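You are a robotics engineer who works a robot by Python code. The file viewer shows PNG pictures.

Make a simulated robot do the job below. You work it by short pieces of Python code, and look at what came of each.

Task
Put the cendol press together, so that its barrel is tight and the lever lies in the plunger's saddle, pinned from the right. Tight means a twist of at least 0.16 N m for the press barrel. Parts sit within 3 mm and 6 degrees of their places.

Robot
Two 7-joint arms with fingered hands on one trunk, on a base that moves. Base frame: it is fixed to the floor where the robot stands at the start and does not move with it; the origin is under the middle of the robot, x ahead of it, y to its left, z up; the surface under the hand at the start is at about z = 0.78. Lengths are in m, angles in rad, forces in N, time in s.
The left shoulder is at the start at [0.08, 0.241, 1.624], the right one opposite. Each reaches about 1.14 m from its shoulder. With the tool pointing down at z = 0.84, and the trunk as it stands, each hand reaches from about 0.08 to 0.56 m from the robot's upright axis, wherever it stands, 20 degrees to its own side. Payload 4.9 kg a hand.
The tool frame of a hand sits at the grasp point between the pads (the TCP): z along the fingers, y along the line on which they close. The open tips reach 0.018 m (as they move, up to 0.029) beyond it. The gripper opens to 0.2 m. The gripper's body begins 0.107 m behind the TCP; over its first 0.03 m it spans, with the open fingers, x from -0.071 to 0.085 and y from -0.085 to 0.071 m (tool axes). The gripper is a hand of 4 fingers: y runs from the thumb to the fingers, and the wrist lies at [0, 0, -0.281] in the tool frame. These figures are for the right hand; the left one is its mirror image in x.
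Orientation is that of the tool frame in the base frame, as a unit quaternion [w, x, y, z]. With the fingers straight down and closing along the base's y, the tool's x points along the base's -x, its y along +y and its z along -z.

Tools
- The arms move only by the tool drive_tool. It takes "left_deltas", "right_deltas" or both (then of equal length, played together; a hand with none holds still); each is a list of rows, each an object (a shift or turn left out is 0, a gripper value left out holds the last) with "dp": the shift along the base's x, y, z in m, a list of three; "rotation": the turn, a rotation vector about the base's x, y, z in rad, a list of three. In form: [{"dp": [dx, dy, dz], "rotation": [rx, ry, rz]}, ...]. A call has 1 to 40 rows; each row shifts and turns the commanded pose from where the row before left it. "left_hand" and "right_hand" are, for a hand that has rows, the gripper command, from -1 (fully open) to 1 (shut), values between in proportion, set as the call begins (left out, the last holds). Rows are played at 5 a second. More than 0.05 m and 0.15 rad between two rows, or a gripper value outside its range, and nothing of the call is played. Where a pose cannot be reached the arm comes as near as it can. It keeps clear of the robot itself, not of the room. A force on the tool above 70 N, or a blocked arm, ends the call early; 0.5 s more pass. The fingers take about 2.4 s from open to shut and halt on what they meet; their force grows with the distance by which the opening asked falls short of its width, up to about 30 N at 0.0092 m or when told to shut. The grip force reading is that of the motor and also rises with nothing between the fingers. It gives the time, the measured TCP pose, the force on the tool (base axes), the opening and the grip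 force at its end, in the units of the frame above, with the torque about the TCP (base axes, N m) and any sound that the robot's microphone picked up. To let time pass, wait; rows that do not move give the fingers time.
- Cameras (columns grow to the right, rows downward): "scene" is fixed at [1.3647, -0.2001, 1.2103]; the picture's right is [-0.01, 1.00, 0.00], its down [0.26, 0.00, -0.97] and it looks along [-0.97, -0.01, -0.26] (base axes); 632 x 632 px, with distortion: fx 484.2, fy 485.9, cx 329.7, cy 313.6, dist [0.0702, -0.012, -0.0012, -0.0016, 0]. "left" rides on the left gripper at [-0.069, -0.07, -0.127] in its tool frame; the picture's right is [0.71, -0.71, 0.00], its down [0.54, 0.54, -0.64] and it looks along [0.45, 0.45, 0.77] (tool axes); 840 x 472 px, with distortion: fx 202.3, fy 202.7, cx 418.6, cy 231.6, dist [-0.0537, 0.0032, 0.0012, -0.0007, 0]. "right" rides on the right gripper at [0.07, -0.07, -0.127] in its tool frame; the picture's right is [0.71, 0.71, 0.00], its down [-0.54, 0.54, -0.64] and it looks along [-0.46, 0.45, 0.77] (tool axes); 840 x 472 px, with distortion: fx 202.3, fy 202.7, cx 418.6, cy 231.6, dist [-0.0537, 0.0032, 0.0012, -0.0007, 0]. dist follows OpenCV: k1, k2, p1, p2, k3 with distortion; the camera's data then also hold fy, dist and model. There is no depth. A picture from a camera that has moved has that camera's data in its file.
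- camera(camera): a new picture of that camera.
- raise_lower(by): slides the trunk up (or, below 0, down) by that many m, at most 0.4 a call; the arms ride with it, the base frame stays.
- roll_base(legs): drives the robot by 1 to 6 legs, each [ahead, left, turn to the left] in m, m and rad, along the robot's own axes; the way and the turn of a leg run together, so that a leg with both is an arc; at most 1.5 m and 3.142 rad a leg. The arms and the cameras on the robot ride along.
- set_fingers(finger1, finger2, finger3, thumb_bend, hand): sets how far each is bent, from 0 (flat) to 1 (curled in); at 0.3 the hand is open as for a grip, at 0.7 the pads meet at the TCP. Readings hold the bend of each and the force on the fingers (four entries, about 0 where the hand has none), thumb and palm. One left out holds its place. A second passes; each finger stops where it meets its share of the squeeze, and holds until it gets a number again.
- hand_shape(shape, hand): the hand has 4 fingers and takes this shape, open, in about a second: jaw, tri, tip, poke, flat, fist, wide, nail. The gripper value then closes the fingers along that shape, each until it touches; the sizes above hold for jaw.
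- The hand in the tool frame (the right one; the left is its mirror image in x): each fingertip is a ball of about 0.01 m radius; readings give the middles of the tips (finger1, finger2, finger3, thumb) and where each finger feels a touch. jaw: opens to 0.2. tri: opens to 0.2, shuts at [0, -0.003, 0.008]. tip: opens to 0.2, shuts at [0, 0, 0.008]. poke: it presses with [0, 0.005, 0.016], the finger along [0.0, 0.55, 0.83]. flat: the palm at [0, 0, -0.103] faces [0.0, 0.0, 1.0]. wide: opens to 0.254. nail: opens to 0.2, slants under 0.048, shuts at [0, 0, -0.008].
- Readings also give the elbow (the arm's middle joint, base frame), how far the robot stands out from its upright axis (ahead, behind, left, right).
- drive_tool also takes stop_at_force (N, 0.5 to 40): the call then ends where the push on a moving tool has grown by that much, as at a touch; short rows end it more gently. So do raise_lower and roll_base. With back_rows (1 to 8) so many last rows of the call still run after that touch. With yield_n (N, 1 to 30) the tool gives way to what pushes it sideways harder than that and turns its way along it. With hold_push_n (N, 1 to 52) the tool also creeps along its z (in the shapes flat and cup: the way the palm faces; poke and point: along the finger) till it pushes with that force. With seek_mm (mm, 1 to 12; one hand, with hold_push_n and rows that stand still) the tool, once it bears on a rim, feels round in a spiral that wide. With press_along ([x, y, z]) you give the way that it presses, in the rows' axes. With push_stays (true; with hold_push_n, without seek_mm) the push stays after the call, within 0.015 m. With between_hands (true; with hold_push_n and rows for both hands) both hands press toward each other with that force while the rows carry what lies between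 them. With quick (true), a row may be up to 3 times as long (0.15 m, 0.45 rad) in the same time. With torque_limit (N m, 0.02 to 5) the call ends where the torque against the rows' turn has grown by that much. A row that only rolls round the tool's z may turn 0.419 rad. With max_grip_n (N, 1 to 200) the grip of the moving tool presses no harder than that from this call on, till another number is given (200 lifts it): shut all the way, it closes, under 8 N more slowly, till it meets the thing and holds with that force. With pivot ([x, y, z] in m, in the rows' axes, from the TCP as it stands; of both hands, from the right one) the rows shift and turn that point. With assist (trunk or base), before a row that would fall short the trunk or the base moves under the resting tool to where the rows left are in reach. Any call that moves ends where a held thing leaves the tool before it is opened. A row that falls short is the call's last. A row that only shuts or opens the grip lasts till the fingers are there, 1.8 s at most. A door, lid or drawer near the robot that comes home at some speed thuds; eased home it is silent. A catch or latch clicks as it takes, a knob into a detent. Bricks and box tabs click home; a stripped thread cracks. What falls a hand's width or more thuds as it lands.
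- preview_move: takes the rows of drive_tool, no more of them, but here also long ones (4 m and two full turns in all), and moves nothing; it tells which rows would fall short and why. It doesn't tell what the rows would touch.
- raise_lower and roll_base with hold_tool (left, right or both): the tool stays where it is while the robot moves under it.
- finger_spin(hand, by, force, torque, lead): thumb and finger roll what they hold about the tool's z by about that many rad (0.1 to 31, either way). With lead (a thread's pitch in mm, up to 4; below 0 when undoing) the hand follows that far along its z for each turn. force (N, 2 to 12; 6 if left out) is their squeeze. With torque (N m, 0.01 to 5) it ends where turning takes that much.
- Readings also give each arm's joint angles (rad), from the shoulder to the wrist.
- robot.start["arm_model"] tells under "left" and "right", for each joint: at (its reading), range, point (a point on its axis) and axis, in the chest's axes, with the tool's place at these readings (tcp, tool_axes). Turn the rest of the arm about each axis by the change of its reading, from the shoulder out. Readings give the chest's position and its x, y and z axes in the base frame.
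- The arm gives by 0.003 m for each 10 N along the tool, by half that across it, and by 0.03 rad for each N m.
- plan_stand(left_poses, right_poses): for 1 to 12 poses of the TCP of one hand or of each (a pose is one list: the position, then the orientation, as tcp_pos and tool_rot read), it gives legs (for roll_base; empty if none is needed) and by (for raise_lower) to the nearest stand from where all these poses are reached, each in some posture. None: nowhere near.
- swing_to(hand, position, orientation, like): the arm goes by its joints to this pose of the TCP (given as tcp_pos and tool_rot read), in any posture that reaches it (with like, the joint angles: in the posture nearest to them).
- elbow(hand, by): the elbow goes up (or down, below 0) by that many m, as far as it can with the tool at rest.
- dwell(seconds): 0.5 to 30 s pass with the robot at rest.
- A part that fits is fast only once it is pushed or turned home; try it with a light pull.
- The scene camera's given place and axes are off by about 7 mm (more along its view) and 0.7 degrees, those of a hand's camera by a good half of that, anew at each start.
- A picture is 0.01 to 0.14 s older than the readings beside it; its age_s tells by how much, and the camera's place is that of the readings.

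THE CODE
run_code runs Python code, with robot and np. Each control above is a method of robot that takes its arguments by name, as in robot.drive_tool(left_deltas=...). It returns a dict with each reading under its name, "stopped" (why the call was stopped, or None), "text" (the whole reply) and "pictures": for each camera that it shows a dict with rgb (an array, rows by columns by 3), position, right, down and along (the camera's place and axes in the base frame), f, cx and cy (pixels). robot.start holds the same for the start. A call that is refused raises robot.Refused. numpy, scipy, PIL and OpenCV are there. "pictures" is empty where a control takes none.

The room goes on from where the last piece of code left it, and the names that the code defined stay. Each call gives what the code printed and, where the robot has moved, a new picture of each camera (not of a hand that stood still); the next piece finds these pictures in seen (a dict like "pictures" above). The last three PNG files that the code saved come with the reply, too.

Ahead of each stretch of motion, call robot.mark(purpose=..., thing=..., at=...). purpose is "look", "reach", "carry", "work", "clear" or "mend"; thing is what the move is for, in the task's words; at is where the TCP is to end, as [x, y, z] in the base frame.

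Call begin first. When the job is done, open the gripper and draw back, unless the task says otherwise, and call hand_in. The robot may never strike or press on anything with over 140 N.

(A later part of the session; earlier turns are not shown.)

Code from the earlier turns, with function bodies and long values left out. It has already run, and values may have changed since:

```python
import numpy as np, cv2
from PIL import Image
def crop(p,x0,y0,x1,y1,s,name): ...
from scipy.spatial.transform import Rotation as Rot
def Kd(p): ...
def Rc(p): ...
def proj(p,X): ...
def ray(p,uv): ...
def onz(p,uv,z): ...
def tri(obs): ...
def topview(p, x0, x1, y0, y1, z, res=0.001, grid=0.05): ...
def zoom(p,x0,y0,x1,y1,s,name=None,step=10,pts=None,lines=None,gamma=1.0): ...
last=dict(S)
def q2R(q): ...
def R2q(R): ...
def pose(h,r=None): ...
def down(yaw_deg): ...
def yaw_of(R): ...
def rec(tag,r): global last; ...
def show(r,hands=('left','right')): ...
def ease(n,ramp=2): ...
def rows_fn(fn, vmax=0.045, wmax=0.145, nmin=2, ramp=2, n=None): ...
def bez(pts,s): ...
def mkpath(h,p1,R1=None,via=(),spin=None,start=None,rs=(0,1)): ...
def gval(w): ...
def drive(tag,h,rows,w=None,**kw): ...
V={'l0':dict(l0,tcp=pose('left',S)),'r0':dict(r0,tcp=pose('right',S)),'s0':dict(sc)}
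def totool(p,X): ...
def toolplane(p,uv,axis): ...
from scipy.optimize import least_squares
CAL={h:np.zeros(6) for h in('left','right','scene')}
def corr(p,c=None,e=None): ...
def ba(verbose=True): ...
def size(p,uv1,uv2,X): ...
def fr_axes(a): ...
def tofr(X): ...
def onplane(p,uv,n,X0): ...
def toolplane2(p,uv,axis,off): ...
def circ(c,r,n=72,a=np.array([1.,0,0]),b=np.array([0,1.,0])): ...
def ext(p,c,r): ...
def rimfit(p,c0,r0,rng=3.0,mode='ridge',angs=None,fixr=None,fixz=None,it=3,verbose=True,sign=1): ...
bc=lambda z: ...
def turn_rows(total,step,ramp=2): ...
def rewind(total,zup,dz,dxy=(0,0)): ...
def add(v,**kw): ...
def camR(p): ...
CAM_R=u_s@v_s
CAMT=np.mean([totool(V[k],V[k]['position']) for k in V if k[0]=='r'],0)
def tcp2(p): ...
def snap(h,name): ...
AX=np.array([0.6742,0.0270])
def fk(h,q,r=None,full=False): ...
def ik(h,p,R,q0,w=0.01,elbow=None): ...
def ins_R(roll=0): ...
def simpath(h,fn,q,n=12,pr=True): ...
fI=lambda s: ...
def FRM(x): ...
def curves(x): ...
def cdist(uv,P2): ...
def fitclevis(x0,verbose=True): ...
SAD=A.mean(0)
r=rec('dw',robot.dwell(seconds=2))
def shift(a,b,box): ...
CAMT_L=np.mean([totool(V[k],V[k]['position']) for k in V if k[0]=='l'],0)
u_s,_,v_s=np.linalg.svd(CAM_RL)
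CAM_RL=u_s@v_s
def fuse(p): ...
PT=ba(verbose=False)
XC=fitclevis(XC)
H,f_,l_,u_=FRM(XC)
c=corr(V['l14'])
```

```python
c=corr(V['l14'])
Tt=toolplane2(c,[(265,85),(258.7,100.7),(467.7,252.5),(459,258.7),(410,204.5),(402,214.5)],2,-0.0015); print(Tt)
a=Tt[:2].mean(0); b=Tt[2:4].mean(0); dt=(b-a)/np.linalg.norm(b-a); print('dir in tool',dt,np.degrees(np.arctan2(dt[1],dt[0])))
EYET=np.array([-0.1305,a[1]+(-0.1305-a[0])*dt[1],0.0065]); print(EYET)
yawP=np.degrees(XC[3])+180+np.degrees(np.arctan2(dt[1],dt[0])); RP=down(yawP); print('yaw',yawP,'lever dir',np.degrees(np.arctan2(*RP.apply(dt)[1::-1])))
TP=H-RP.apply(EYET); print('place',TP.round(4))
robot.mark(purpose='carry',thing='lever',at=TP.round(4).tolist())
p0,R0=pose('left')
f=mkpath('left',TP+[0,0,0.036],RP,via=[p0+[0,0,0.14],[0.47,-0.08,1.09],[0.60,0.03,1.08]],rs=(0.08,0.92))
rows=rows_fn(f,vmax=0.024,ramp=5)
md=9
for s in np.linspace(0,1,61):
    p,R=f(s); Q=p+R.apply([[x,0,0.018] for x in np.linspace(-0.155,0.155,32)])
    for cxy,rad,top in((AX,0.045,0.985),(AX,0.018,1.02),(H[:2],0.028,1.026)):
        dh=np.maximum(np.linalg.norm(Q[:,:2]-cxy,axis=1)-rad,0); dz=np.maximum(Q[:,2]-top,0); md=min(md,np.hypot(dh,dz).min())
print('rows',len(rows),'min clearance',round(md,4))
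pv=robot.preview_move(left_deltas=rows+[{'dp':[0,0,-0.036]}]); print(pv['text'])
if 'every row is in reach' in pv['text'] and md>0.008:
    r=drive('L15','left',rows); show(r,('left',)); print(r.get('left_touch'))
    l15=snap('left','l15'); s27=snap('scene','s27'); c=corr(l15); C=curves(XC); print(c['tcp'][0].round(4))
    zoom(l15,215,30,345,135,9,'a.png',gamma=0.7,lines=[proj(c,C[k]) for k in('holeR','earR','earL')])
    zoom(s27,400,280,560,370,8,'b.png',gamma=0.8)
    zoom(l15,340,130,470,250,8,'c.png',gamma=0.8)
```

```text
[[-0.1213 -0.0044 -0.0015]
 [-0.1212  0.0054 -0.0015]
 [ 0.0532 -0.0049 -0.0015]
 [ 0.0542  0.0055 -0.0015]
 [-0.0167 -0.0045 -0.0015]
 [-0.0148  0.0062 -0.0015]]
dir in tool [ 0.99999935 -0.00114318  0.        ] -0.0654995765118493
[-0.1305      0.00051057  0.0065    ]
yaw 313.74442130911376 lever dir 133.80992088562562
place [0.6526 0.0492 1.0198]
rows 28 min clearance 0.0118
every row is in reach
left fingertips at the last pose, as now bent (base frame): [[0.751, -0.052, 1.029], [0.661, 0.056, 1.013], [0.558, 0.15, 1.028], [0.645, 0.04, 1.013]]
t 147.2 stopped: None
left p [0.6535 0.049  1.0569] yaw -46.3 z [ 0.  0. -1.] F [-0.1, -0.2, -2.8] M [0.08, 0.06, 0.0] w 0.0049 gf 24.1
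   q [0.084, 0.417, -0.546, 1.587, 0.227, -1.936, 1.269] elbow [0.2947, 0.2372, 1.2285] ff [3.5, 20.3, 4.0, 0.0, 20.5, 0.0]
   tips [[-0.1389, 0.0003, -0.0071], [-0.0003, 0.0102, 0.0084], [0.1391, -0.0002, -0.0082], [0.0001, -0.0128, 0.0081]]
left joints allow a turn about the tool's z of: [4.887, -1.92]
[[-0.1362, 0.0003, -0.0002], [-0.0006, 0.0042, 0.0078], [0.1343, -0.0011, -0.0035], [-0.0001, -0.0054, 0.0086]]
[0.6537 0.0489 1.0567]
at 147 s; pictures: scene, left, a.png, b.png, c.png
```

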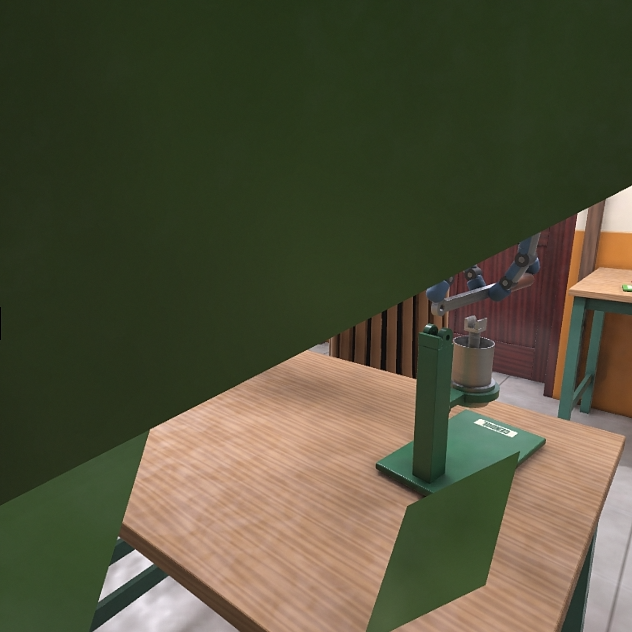

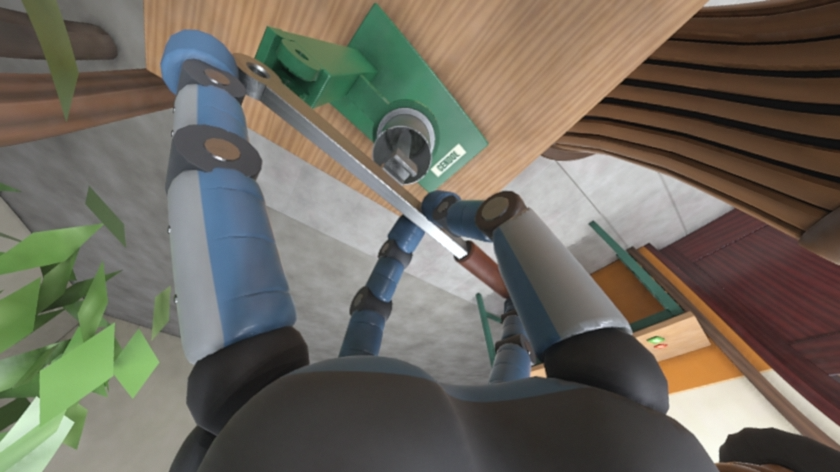

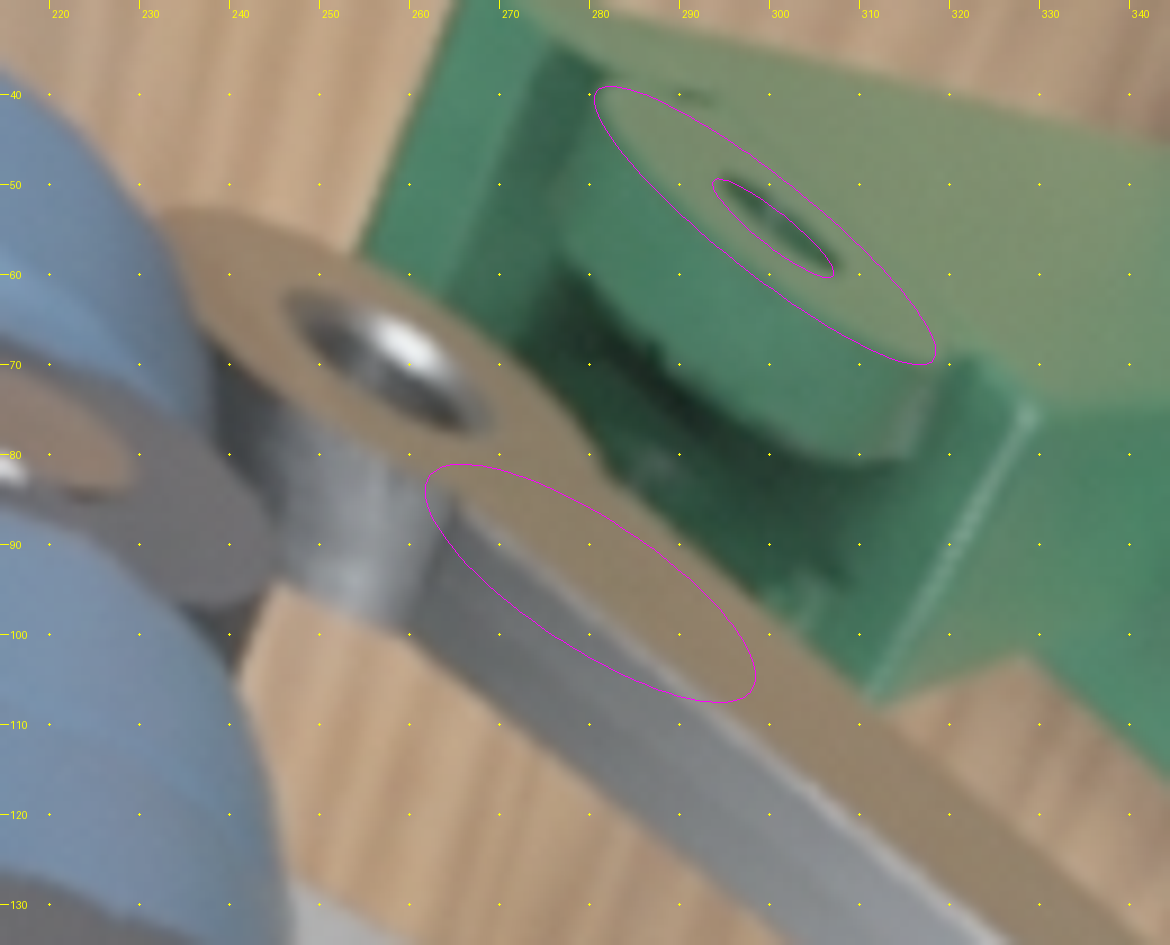

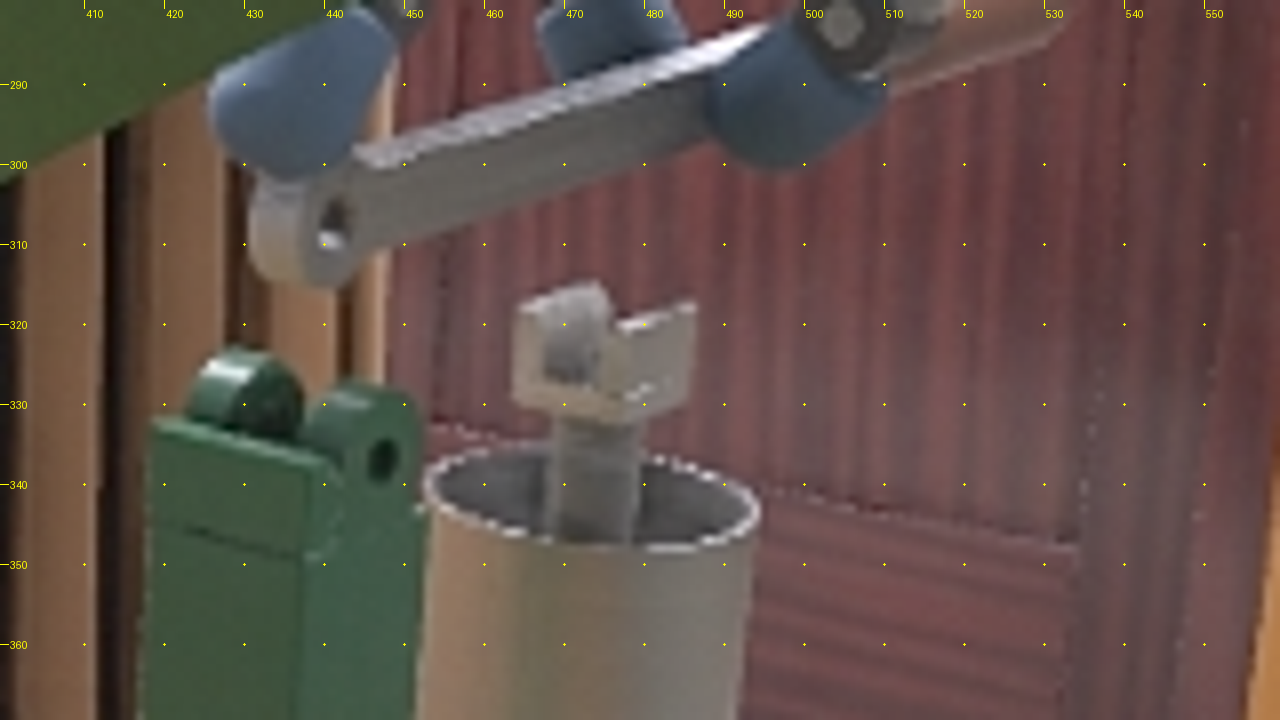

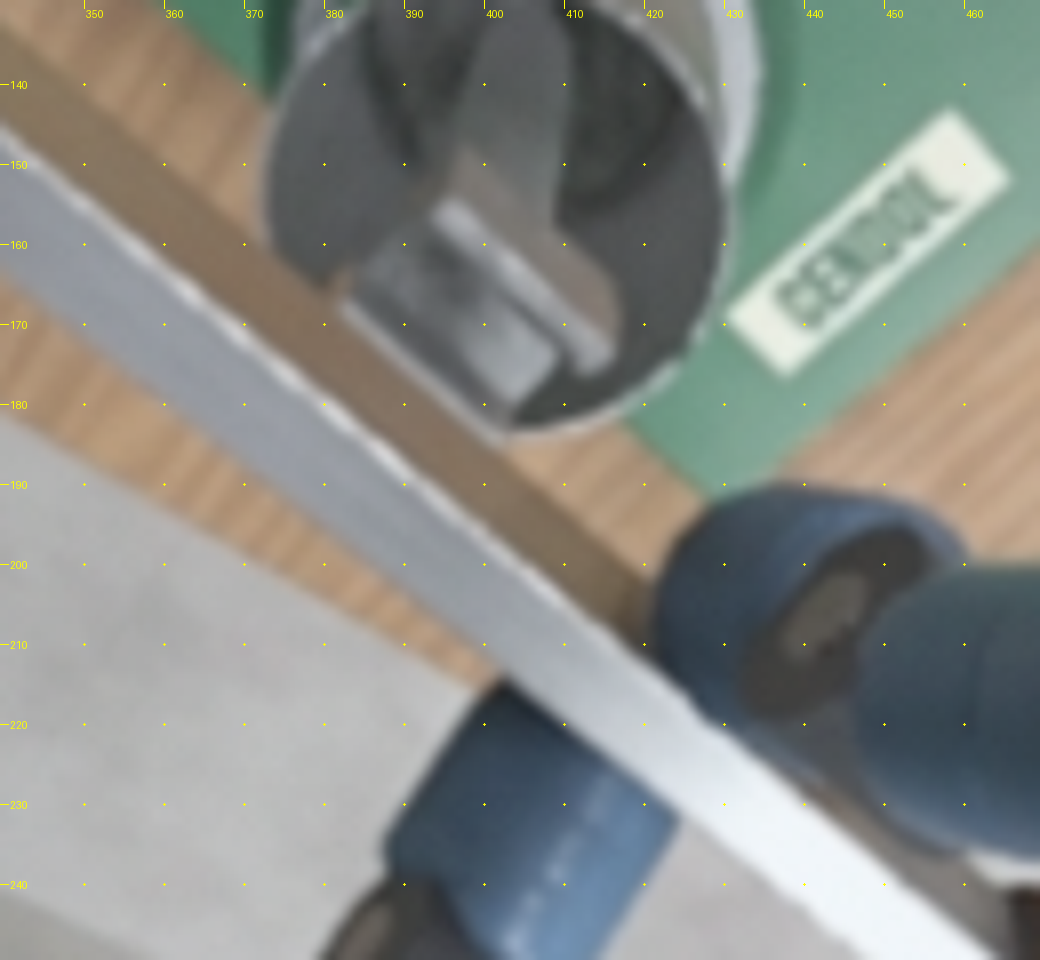

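```python
def center2(obs,x0):
    s=least_squares(lambda x:np.concatenate([proj(c,x+off)[0]-uv for c,off,uv in obs]),x0,x_scale=0.001); return s.x,s.fun.round(1)
cl=corr(V['l15']); cs=corr(V['s27'])
Ec,e1=center2([(cl,-0.005*l_,(257.7,69.9)),(cs,0.005*l_,(441.3,307.3))],H+[0,0,0.036])
Hc,e2=center2([(cl,-0.0156*l_,(301.5,54.4)),(cs,0.0156*l_,(447.3,336.8))],H)
F3=lambda v:np.array([v@f_,v@l_,v[2]]).round(4)
t,R=cl['tcp']
print('eye',Ec.round(4),e1,'hole',Hc.round(4),e2,'eye-hole (f,l,z)',F3(Ec-Hc),' by model',F3(t+R.apply(EYET)-H),'Hc-H',F3(Hc-H))
A=onz(cl,[(395,155.8),(414.3,174.6)],1.0187); print('near cheek top mid (f,l)',F3(A.mean(0)-Hc),'(expect l=-0.0098)')
# bar in scene: bottom edge of left face
Bp=onplane(cs,[(446,310.8),(465,304.2),(486,297)],l_,Ec+0.005*l_); print([F3(b-Ec).tolist() for b in Bp])
print('bar line by model at saddle',F3(t+R.apply([-0.03,0.0004,0.0065])-H))
Sp=onplane(cs,[(467.5,326.5),(473.5,328),(464,329.5),(477,332.3),(464,318.3),(477.3,320.7)],f_,SAD-0.012*f_); print('saddle rear face',[F3(b-Hc).tolist() for b in Sp])
```

```text
eye [ 0.7431 -0.0454  1.0518] [ 0.  -0.3  0.8 -0. ] hole [ 0.7425 -0.045   1.0131] [-0.   0.  -0.1 -0. ] eye-hole (f,l,z) [-0.0007  0.0001  0.0387]  by model [-0.001   0.0005  0.0369] Hc-H [ 0.0002 -0.0006 -0.0003]
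near cheek top mid (f,l) [ 0.0992 -0.009   0.0056] (expect l=-0.0098)
[[0.01, 0.005, -0.0067], [0.0578, 0.005, -0.0057], [0.1162, 0.005, -0.0046]]
bar line by model at saddle [0.0995 0.0006 0.0369]
saddle rear face [[0.0868, -0.0047, -0.0078], [0.0868, 0.0051, -0.008], [0.0868, -0.01, -0.0137], [0.0868, 0.0113, -0.0132], [0.0868, -0.0115, 0.0034], [0.0868, 0.0101, 0.0042]]
at 147 s; pictures: none, as the robot has not moved
```

```python
cor=0.0007*f_-0.0003*l_
rows=[{'dp':(cor/2+[0,0,-0.004]).tolist()}]*2+[{'dp':[0,0,-0.004]}]*4+[{'dp':[0,0,-0.002]}]*9
r=drive('L16','left',rows,stop_at_force=3.0); show(r,('left',)); print(r.get('left_touch'))
l16=snap('left','l16'); s28=snap('scene','s28'); c=corr(l16); t,R=c['tcp']; print(t.round(4),'eye-hole model',F3(t+R.apply(EYET)-H))
zoom(l16,205,25,335,135,9,'a.png',gamma=0.7)
zoom(s28,400,285,560,370,8,'b.png',gamma=0.8)
zoom(l16,340,140,470,260,8,'c.png',gamma=0.8)
```

```text
t 150.9 stopped: stopped in row 15 (left hand): the force on the tool changed by as much as was asked; the commanded pose now lies on the row's line, as far along as the tool got
left p [0.6525 0.0488 1.0176] yaw -46.3 z [ 0.004 -0.006 -1.   ] F [0.2, -0.3, -0.6] M [-0.07, -0.09, -0.03] w 0.0043 gf 23.9
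   q [0.082, 0.391, -0.545, 1.522, 0.209, -1.845, 1.251] elbow [0.2816, 0.2364, 1.2232] ff [4.4, 20.3, 3.9, 0.0, 20.2, 0.0]
   tips [[-0.1389, 0.0003, -0.0071], [-0.0003, 0.0102, 0.0084], [0.1391, -0.0002, -0.0082], [0.0001, -0.0128, 0.0081]]
left joints allow a turn about the tool's z of: [4.887, -1.92]
stopped in row 15 (left hand): the force on the tool changed by as much as was asked; the commanded pose now lies on the row's line, as far along as the tool got
[[-0.1359, -0.0005, 0.0], [-0.0005, 0.0039, 0.008], [0.134, -0.0009, -0.003], [0.0001, -0.0065, 0.008]]
[0.6533 0.0482 1.0171] eye-hole model [-0.0013 -0.0002 -0.0019]
at 151 s; pictures: scene, left, a.png, b.png, c.png
```

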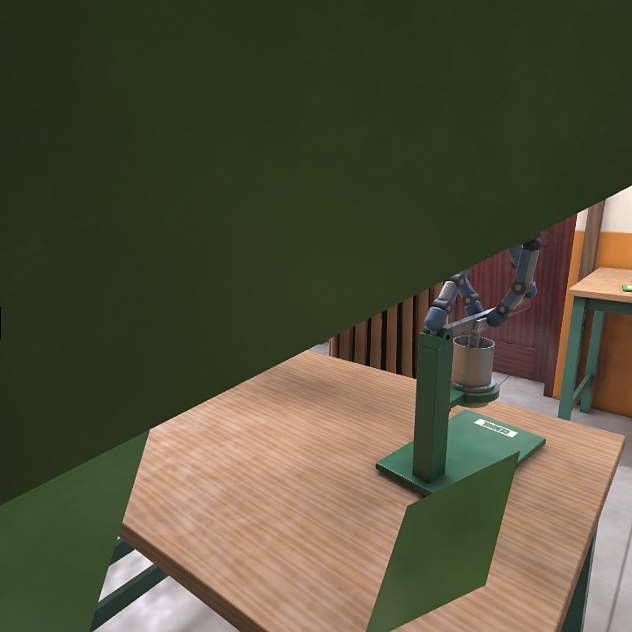

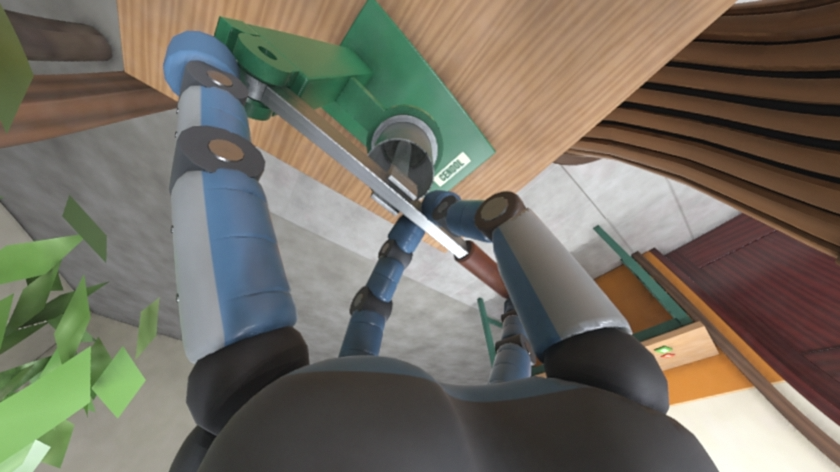

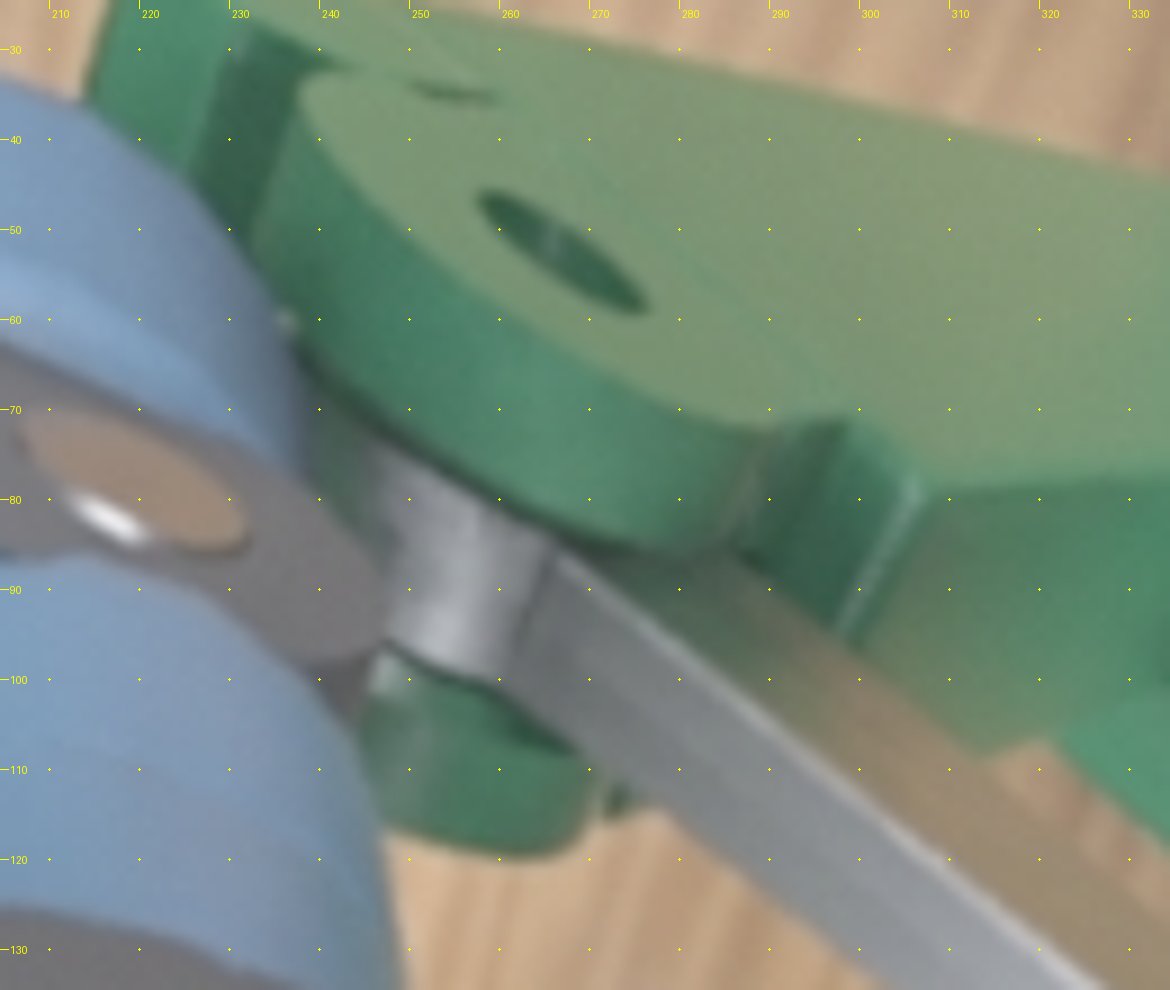

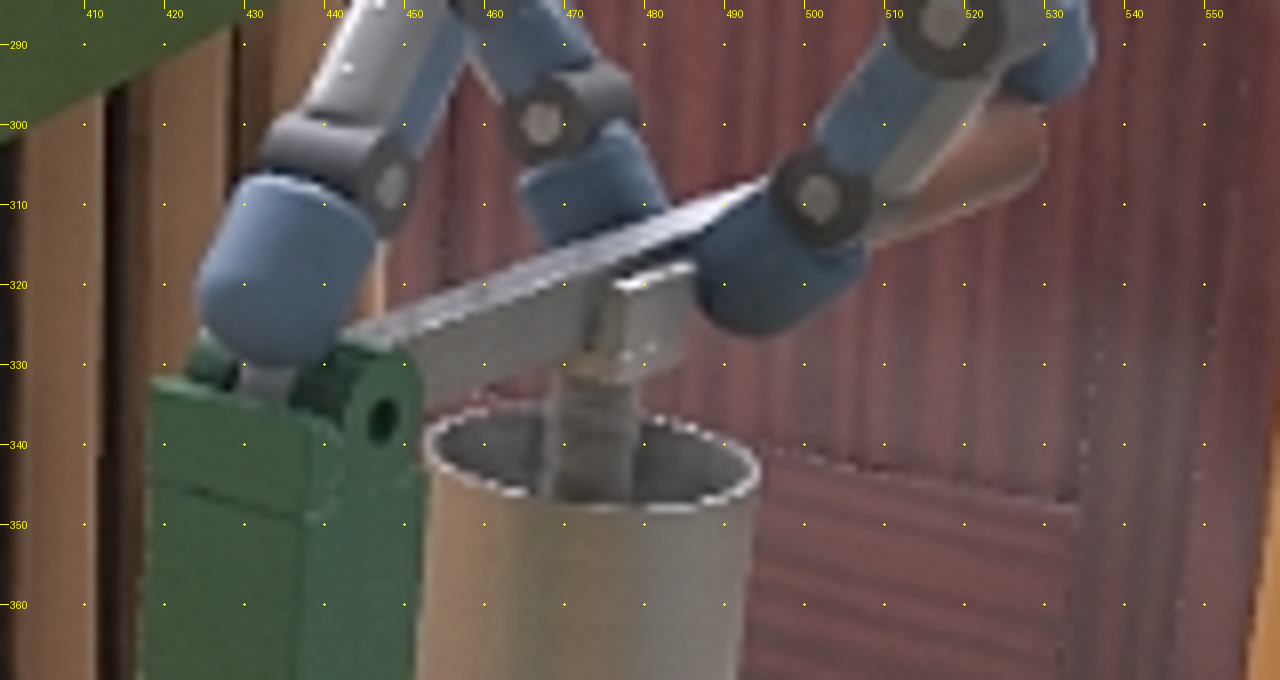

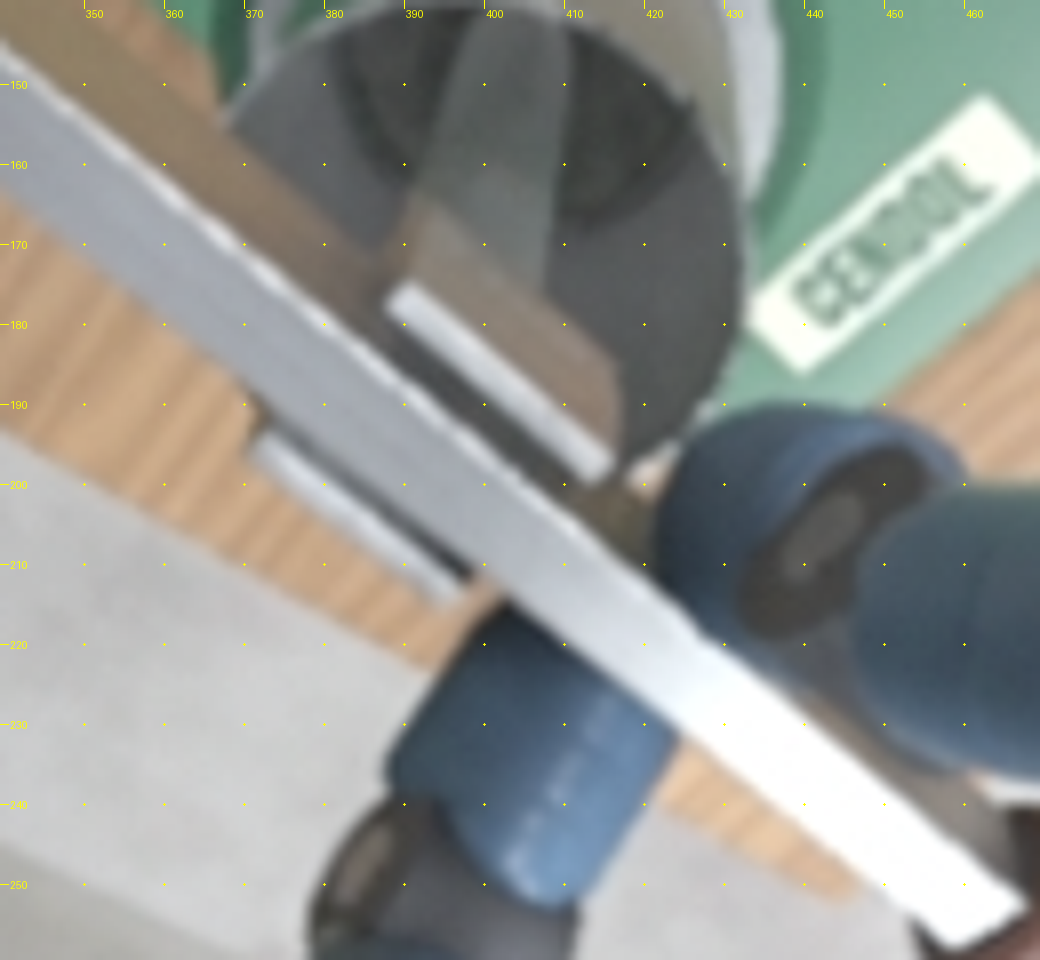

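```python
cl=corr(V['l16']); t,R=cl['tcp']; cs=corr(V['s28'])
print('eye shift in hand',shift('l15','l16',(300,108,345,150)))
hh=toolplane2(cl,[(267,52.7)],1,EYET[1]-0.0156)[0]; print('hole in tool if centred in slot',hh)
for z in (0.0045,0.0055,0.0065,0.0075): print(z,toolplane2(cl,[(267,52.7),(266.3,86)],2,z)[0]-EYET,'junction',toolplane2(cl,[(266.3,85.5)],2,z-0.008)[0])
A=toolplane2(cl,[(389.5,176.3),(414.7,198.5),(372.5,195),(396.5,213.7)],2,0.0065-0.0055); print('cheeks',A,A.mean(0))
zoom(s28,418,305,498,355,16,'b.png',gamma=0.7,lines=[proj(cs,[H+0.005*l_+s*f_+[0,0,dz] for s in(0.02,0.09)]) for dz in(-0.008,0.008)])
for i in range(2):
    r=rec('dw',robot.dwell(seconds=0.5)); print(r['left_moment'],r['left_contact_force'],r['left_finger forces'])
```

```text
eye shift in hand (array([-3.07, -2.71], dtype=float32), 0.822)
hole in tool if centred in slot [-0.1302 -0.0151  0.0076]
0.0045 [ 0.0017     -0.01681057 -0.002     ] junction [-0.1199 -0.0056 -0.0035]
0.0055 [ 0.0013     -0.01641057 -0.001     ] junction [-0.1203 -0.0051 -0.0025]
0.0065 [ 0.0008     -0.01601057  0.        ] junction [-0.1207 -0.0046 -0.0015]
0.0075 [ 0.0003     -0.01561057  0.001     ] junction [-0.1211 -0.0041 -0.0005]
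cheeks [[-0.0407 -0.0097  0.001 ]
 [-0.0168 -0.0094  0.001 ]
 [-0.0401  0.01    0.001 ]
 [-0.0172  0.0101  0.001 ]] [-0.0287   0.00025  0.001  ]
[-0.06, -0.09, 0.05] [0.9, 1.2, -0.6] [4.2, 20.5, 3.9, 0.0, 20.0, 0.0]
[-0.09, -0.08, 0.02] [1.0, -0.5, -0.7] [4.5, 20.7, 4.0, 0.1, 20.1, 0.0]
at 152 s; pictures: scene, b.png
```

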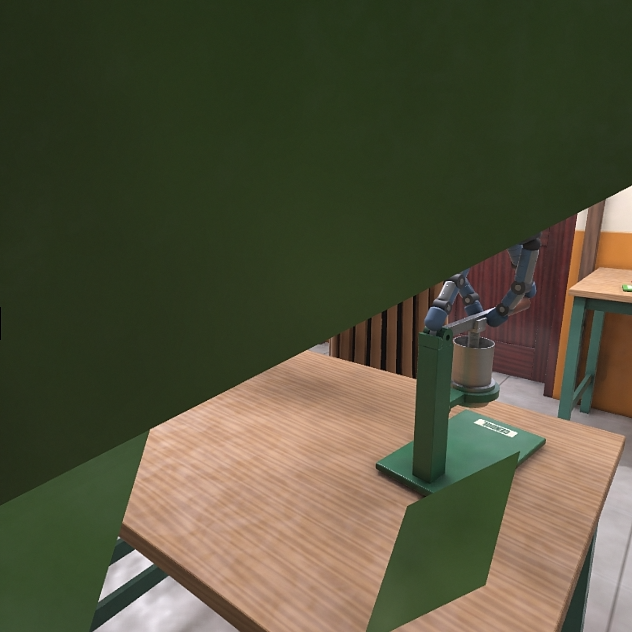

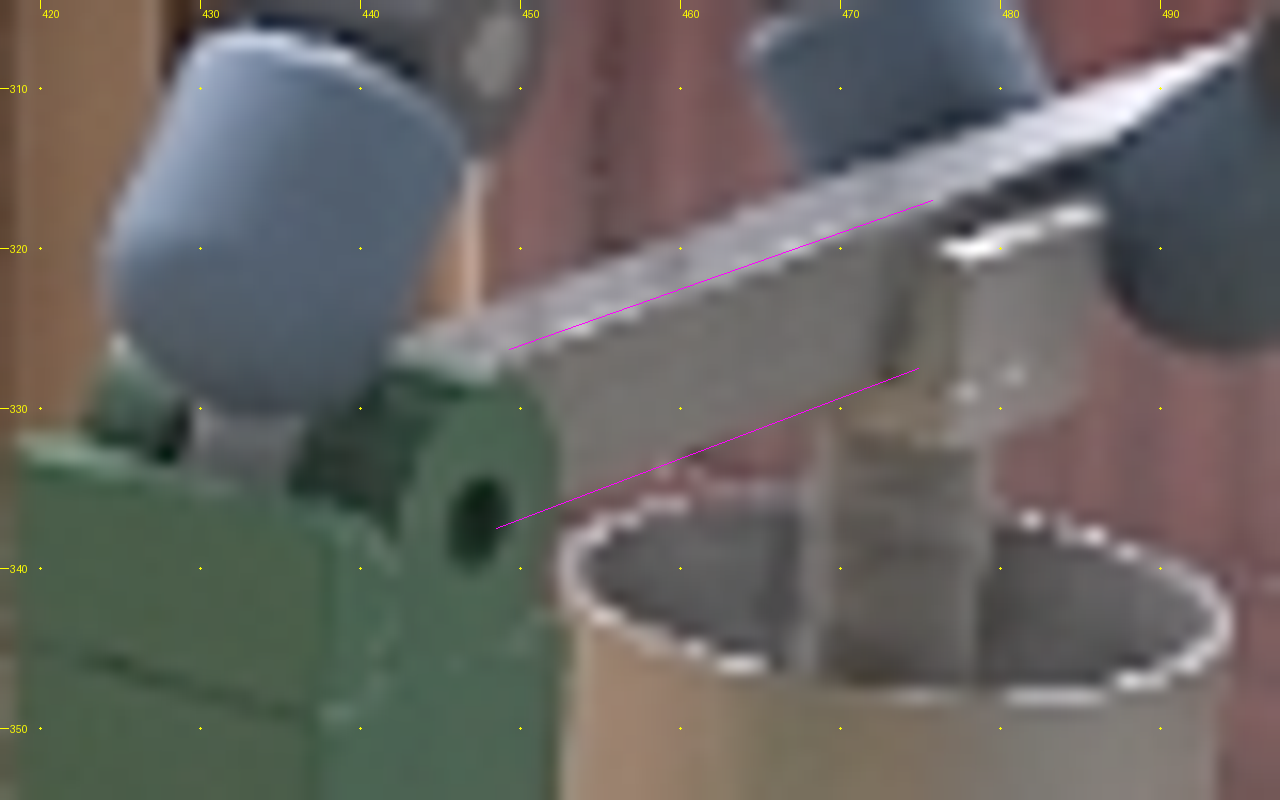

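```python
robot.mark(purpose='clear',thing='lever',at=[0.56,0.28,1.06])
r=drive('L17','left',[{},{},{}]+[{'dp':[0,0,z]} for z in(0.003,0.008,0.013,0.013,0.006)],w=0.034); show(r,('left',))
l17=snap('left','l17'); s29=snap('scene','s29'); cs=corr(s29)
zoom(l17,250,25,350,125,10,'a.png',gamma=0.7)
zoom(s29,412,290,542,355,10,'b.png',gamma=0.7,lines=[proj(cs,[H+0.005*l_+s*f_+[0,0,dz] for s in(0.02,0.18)]) for dz in(-0.008,0.008)])
zoom(l17,350,120,470,240,8,'c.png',gamma=0.8)
```

```text
t 154.9 stopped: None
left p [0.6537 0.0498 1.0605] yaw -46.3 z [ 0.002 -0.001 -1.   ] F [-0.7, -0.3, -0.6] M [-0.01, 0.02, -0.03] w 0.0337 gf 0.0
   q [0.075, 0.415, -0.531, 1.595, 0.222, -1.941, 1.264] elbow [0.2926, 0.2362, 1.2289] ff [0.0, 0.1, 0.0, 0.0, 0.0, 0.0]
   tips [[-0.1469, 0.0001, -0.0132], [-0.0003, 0.027, 0.0079], [0.1449, -0.0001, -0.0137], [0.0002, -0.0269, 0.0086]]
left joints allow a turn about the tool's z of: [4.887, -1.92]
at 155 s; pictures: scene, left, a.png, b.png, c.png
```

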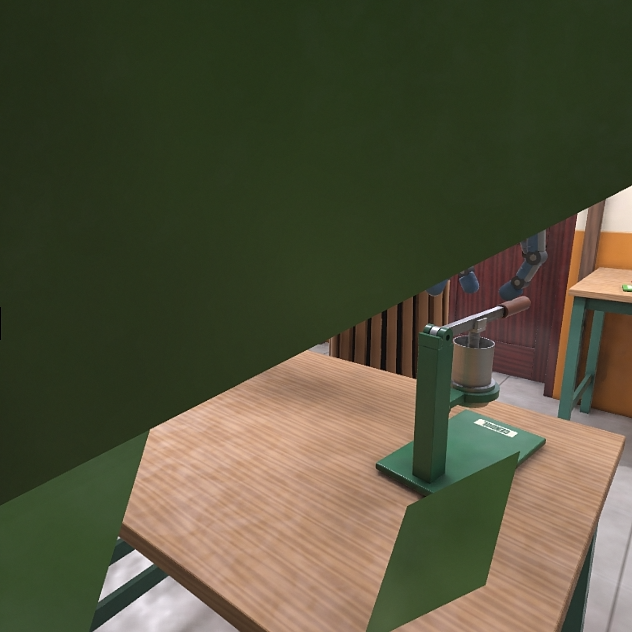

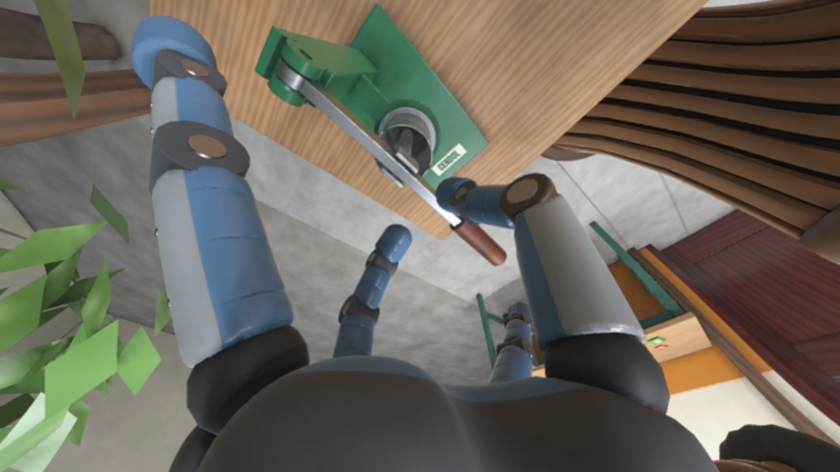

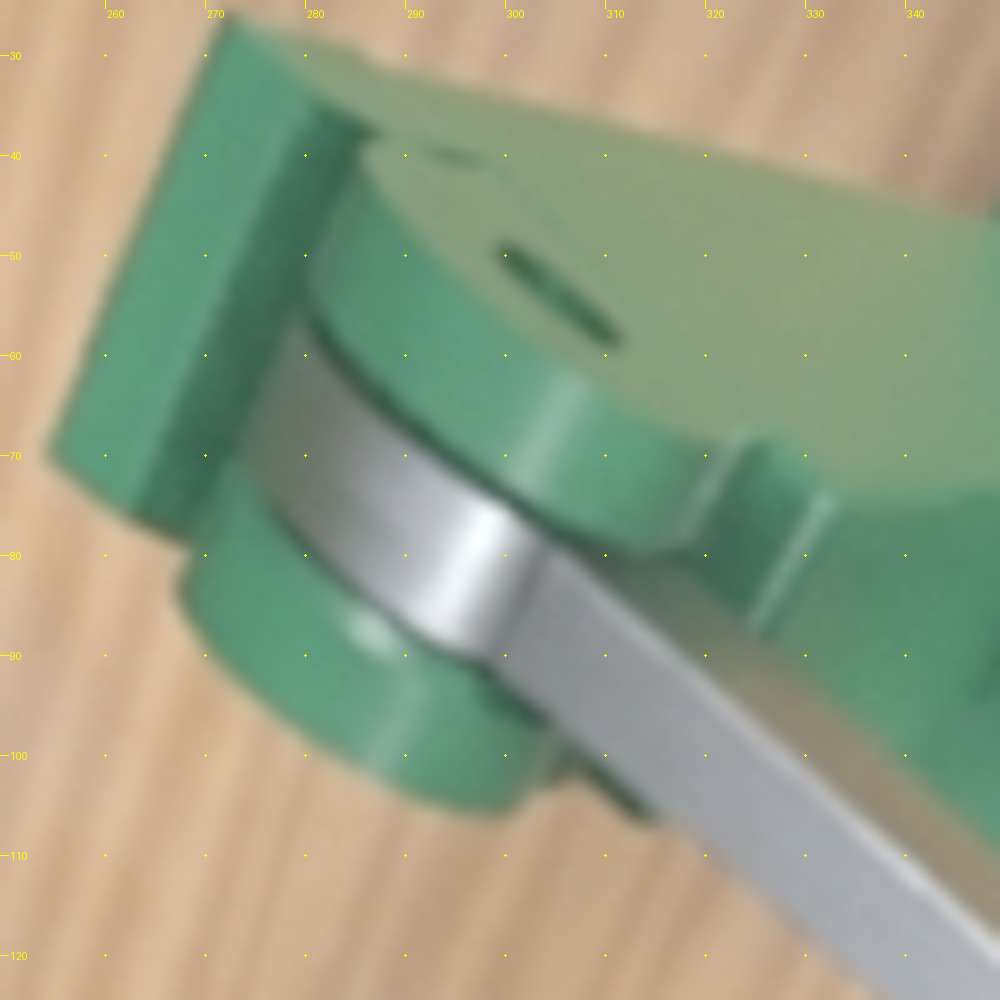

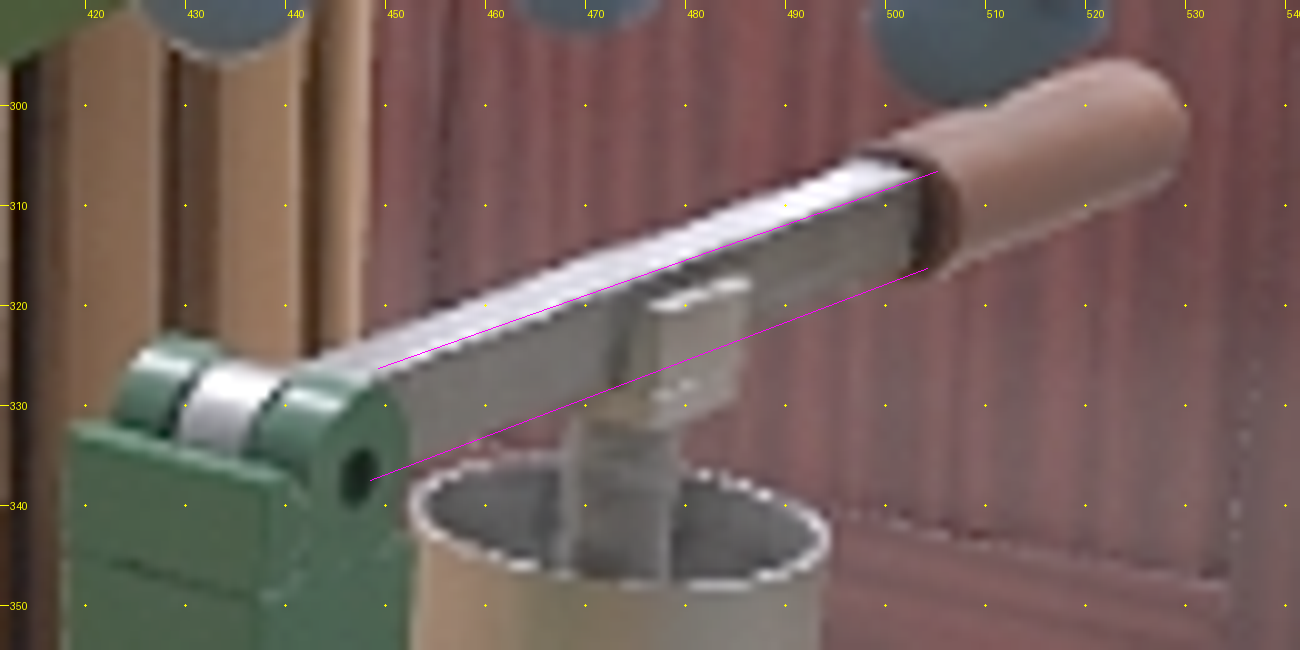

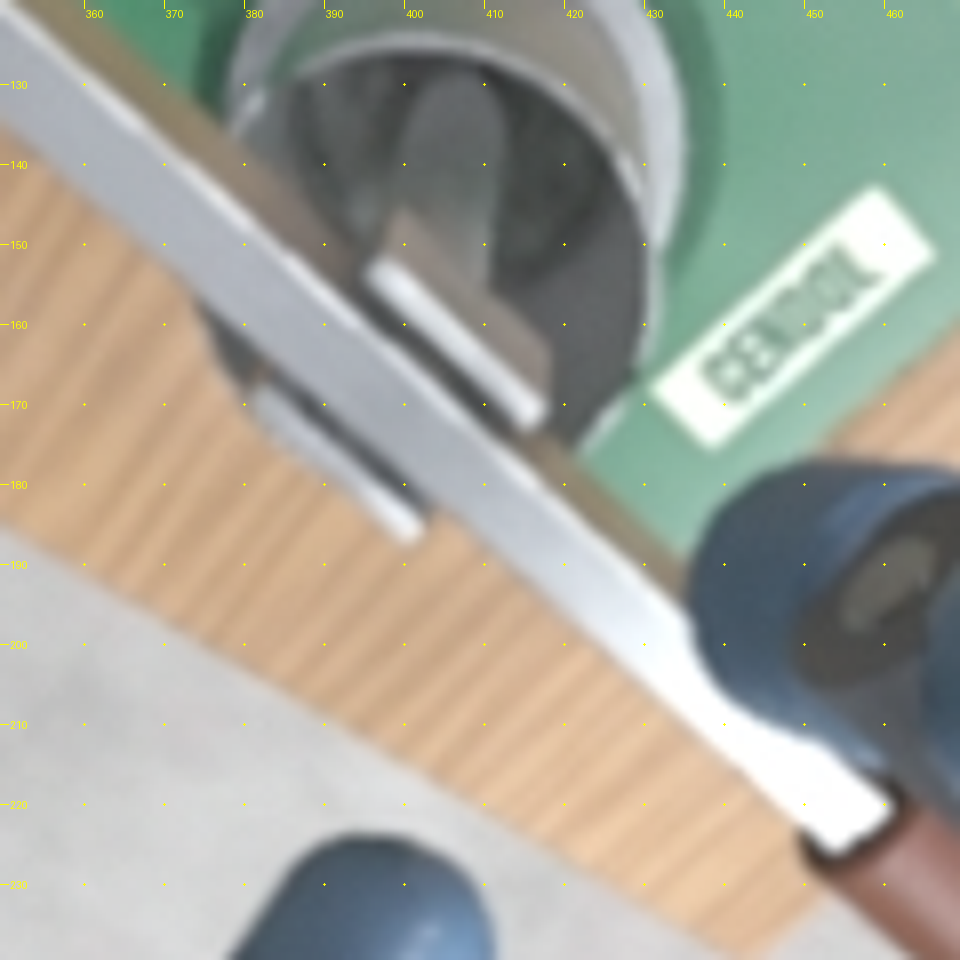

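```python
f=mkpath('left',[0.55,0.30,1.06],via=[[0.64,0.10,1.085]])
rows=rows_fn(f,vmax=0.04,ramp=2)
pv=robot.preview_move(left_deltas=rows); print(pv['text'])
if 'every row is in reach' in pv['text']:
    r=drive('L18','left',rows); show(r)
r30_=snap('right','r30'); c=corr(r30_); print(c['tcp'][0].round(4))
PIN=PT['pintop']; print(PIN)
xp=rimfit(c,PIN,0.008,mode='edge',fixz=PIN[2],rng=2)
c28=corr(V['r28']); dv=np.array([np.cos(np.radians(44.3)),np.sin(np.radians(44.3)),0])
print('knob bottom',onplane(c28,[(411.7,167.7)],dv,xp[:3]+0.0083*dv))
c15=corr(V['r15']); dv15=c15['position']-PIN; dv15[2]=0; dv15/=np.linalg.norm(dv15)
print('from r15: knob bottom, shank foot, shank w',onplane(c15,[(119.5,266.5),(122.5,263.8)],dv15,PIN).round(4))
c7=corr(V['l7']); dv7=c7['position']-PIN; dv7[2]=0; dv7/=np.linalg.norm(dv7)
print('from l7',onplane(c7,[(453,354),(452.7,350.7),(450,358),(456.3,358),(451.5,352.5),(454,352.5)],dv7,PIN).round(4))
zoom(r30_,380,140,445,205,14,'a.png',lines=[proj(c,circ(xp[:3],xp[3])),proj(c,circ(xp[:3]-[0,0,0.02],xp[3]))])
```

```text
every row is in reach
left fingertips at the last pose, as now bent (base frame): [[0.65, 0.194, 1.073], [0.569, 0.318, 1.052], [0.45, 0.404, 1.072], [0.53, 0.281, 1.052]]
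t 157.9 stopped: None
left p [0.5503 0.2984 1.06  ] yaw -46.4 z [-0.001 -0.002 -1.   ] F [-0.1, 0.6, 0.0] M [0.02, 0.01, 0.02] w 0.0337 gf 0.0
   q [1.269, 0.312, -1.342, 1.962, 0.34, -2.009, 0.974] elbow [0.1628, 0.3678, 1.2024] ff [0.0, 0.1, 0.0, 0.1, 0.0, 0.1]
   tips [[-0.1469, 0.0001, -0.0132], [-0.0003, 0.027, 0.0079], [0.1449, -0.0001, -0.0137], [0.0002, -0.0269, 0.0086]]
right p [ 0.4454 -0.7001  0.9093] yaw 179.2 z [-0.002 -0.004 -1.   ] F [0.5, -0.3, -0.4] M [0.0, 0.0, 0.02] w 0.0544 gf 0.0
   q [0.843, 0.295, 0.075, 1.337, -0.023, -1.628, 0.667] elbow [0.1904, -0.3703, 1.211] ff [0.0, 0.0, 0.0, 0.0, 0.1, 0.0]
   tips [[0.0367, -0.0005, 0.009], [0.0, 0.0369, 0.0086], [-0.037, 0.0, 0.0079], [-0.0008, -0.0369, 0.0078]]
left joints allow a turn about the tool's z of: [4.887, -1.92]
[ 0.4461 -0.7001  0.9087]
[ 0.443437   -0.69721031  0.84766988]
circle [ 0.4428 -0.6979  0.8477  0.0084] n 90 med res 0.11
knob bottom [[ 0.44846311 -0.69180777  0.82352445]]
from r15: knob bottom, shank foot, shank w [[ 0.4426 -0.697   0.8281]
 [ 0.4419 -0.6969  0.8199]]
from l7 [[ 0.4444 -0.6972  0.8272]
 [ 0.4445 -0.6972  0.8184]
 [ 0.4348 -0.6975  0.8373]
 [ 0.4524 -0.6969  0.8382]
 [ 0.4405 -0.6973  0.823 ]
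 [ 0.4477 -0.6971  0.8234]]
at 158 s; pictures: scene, left, a.png
```

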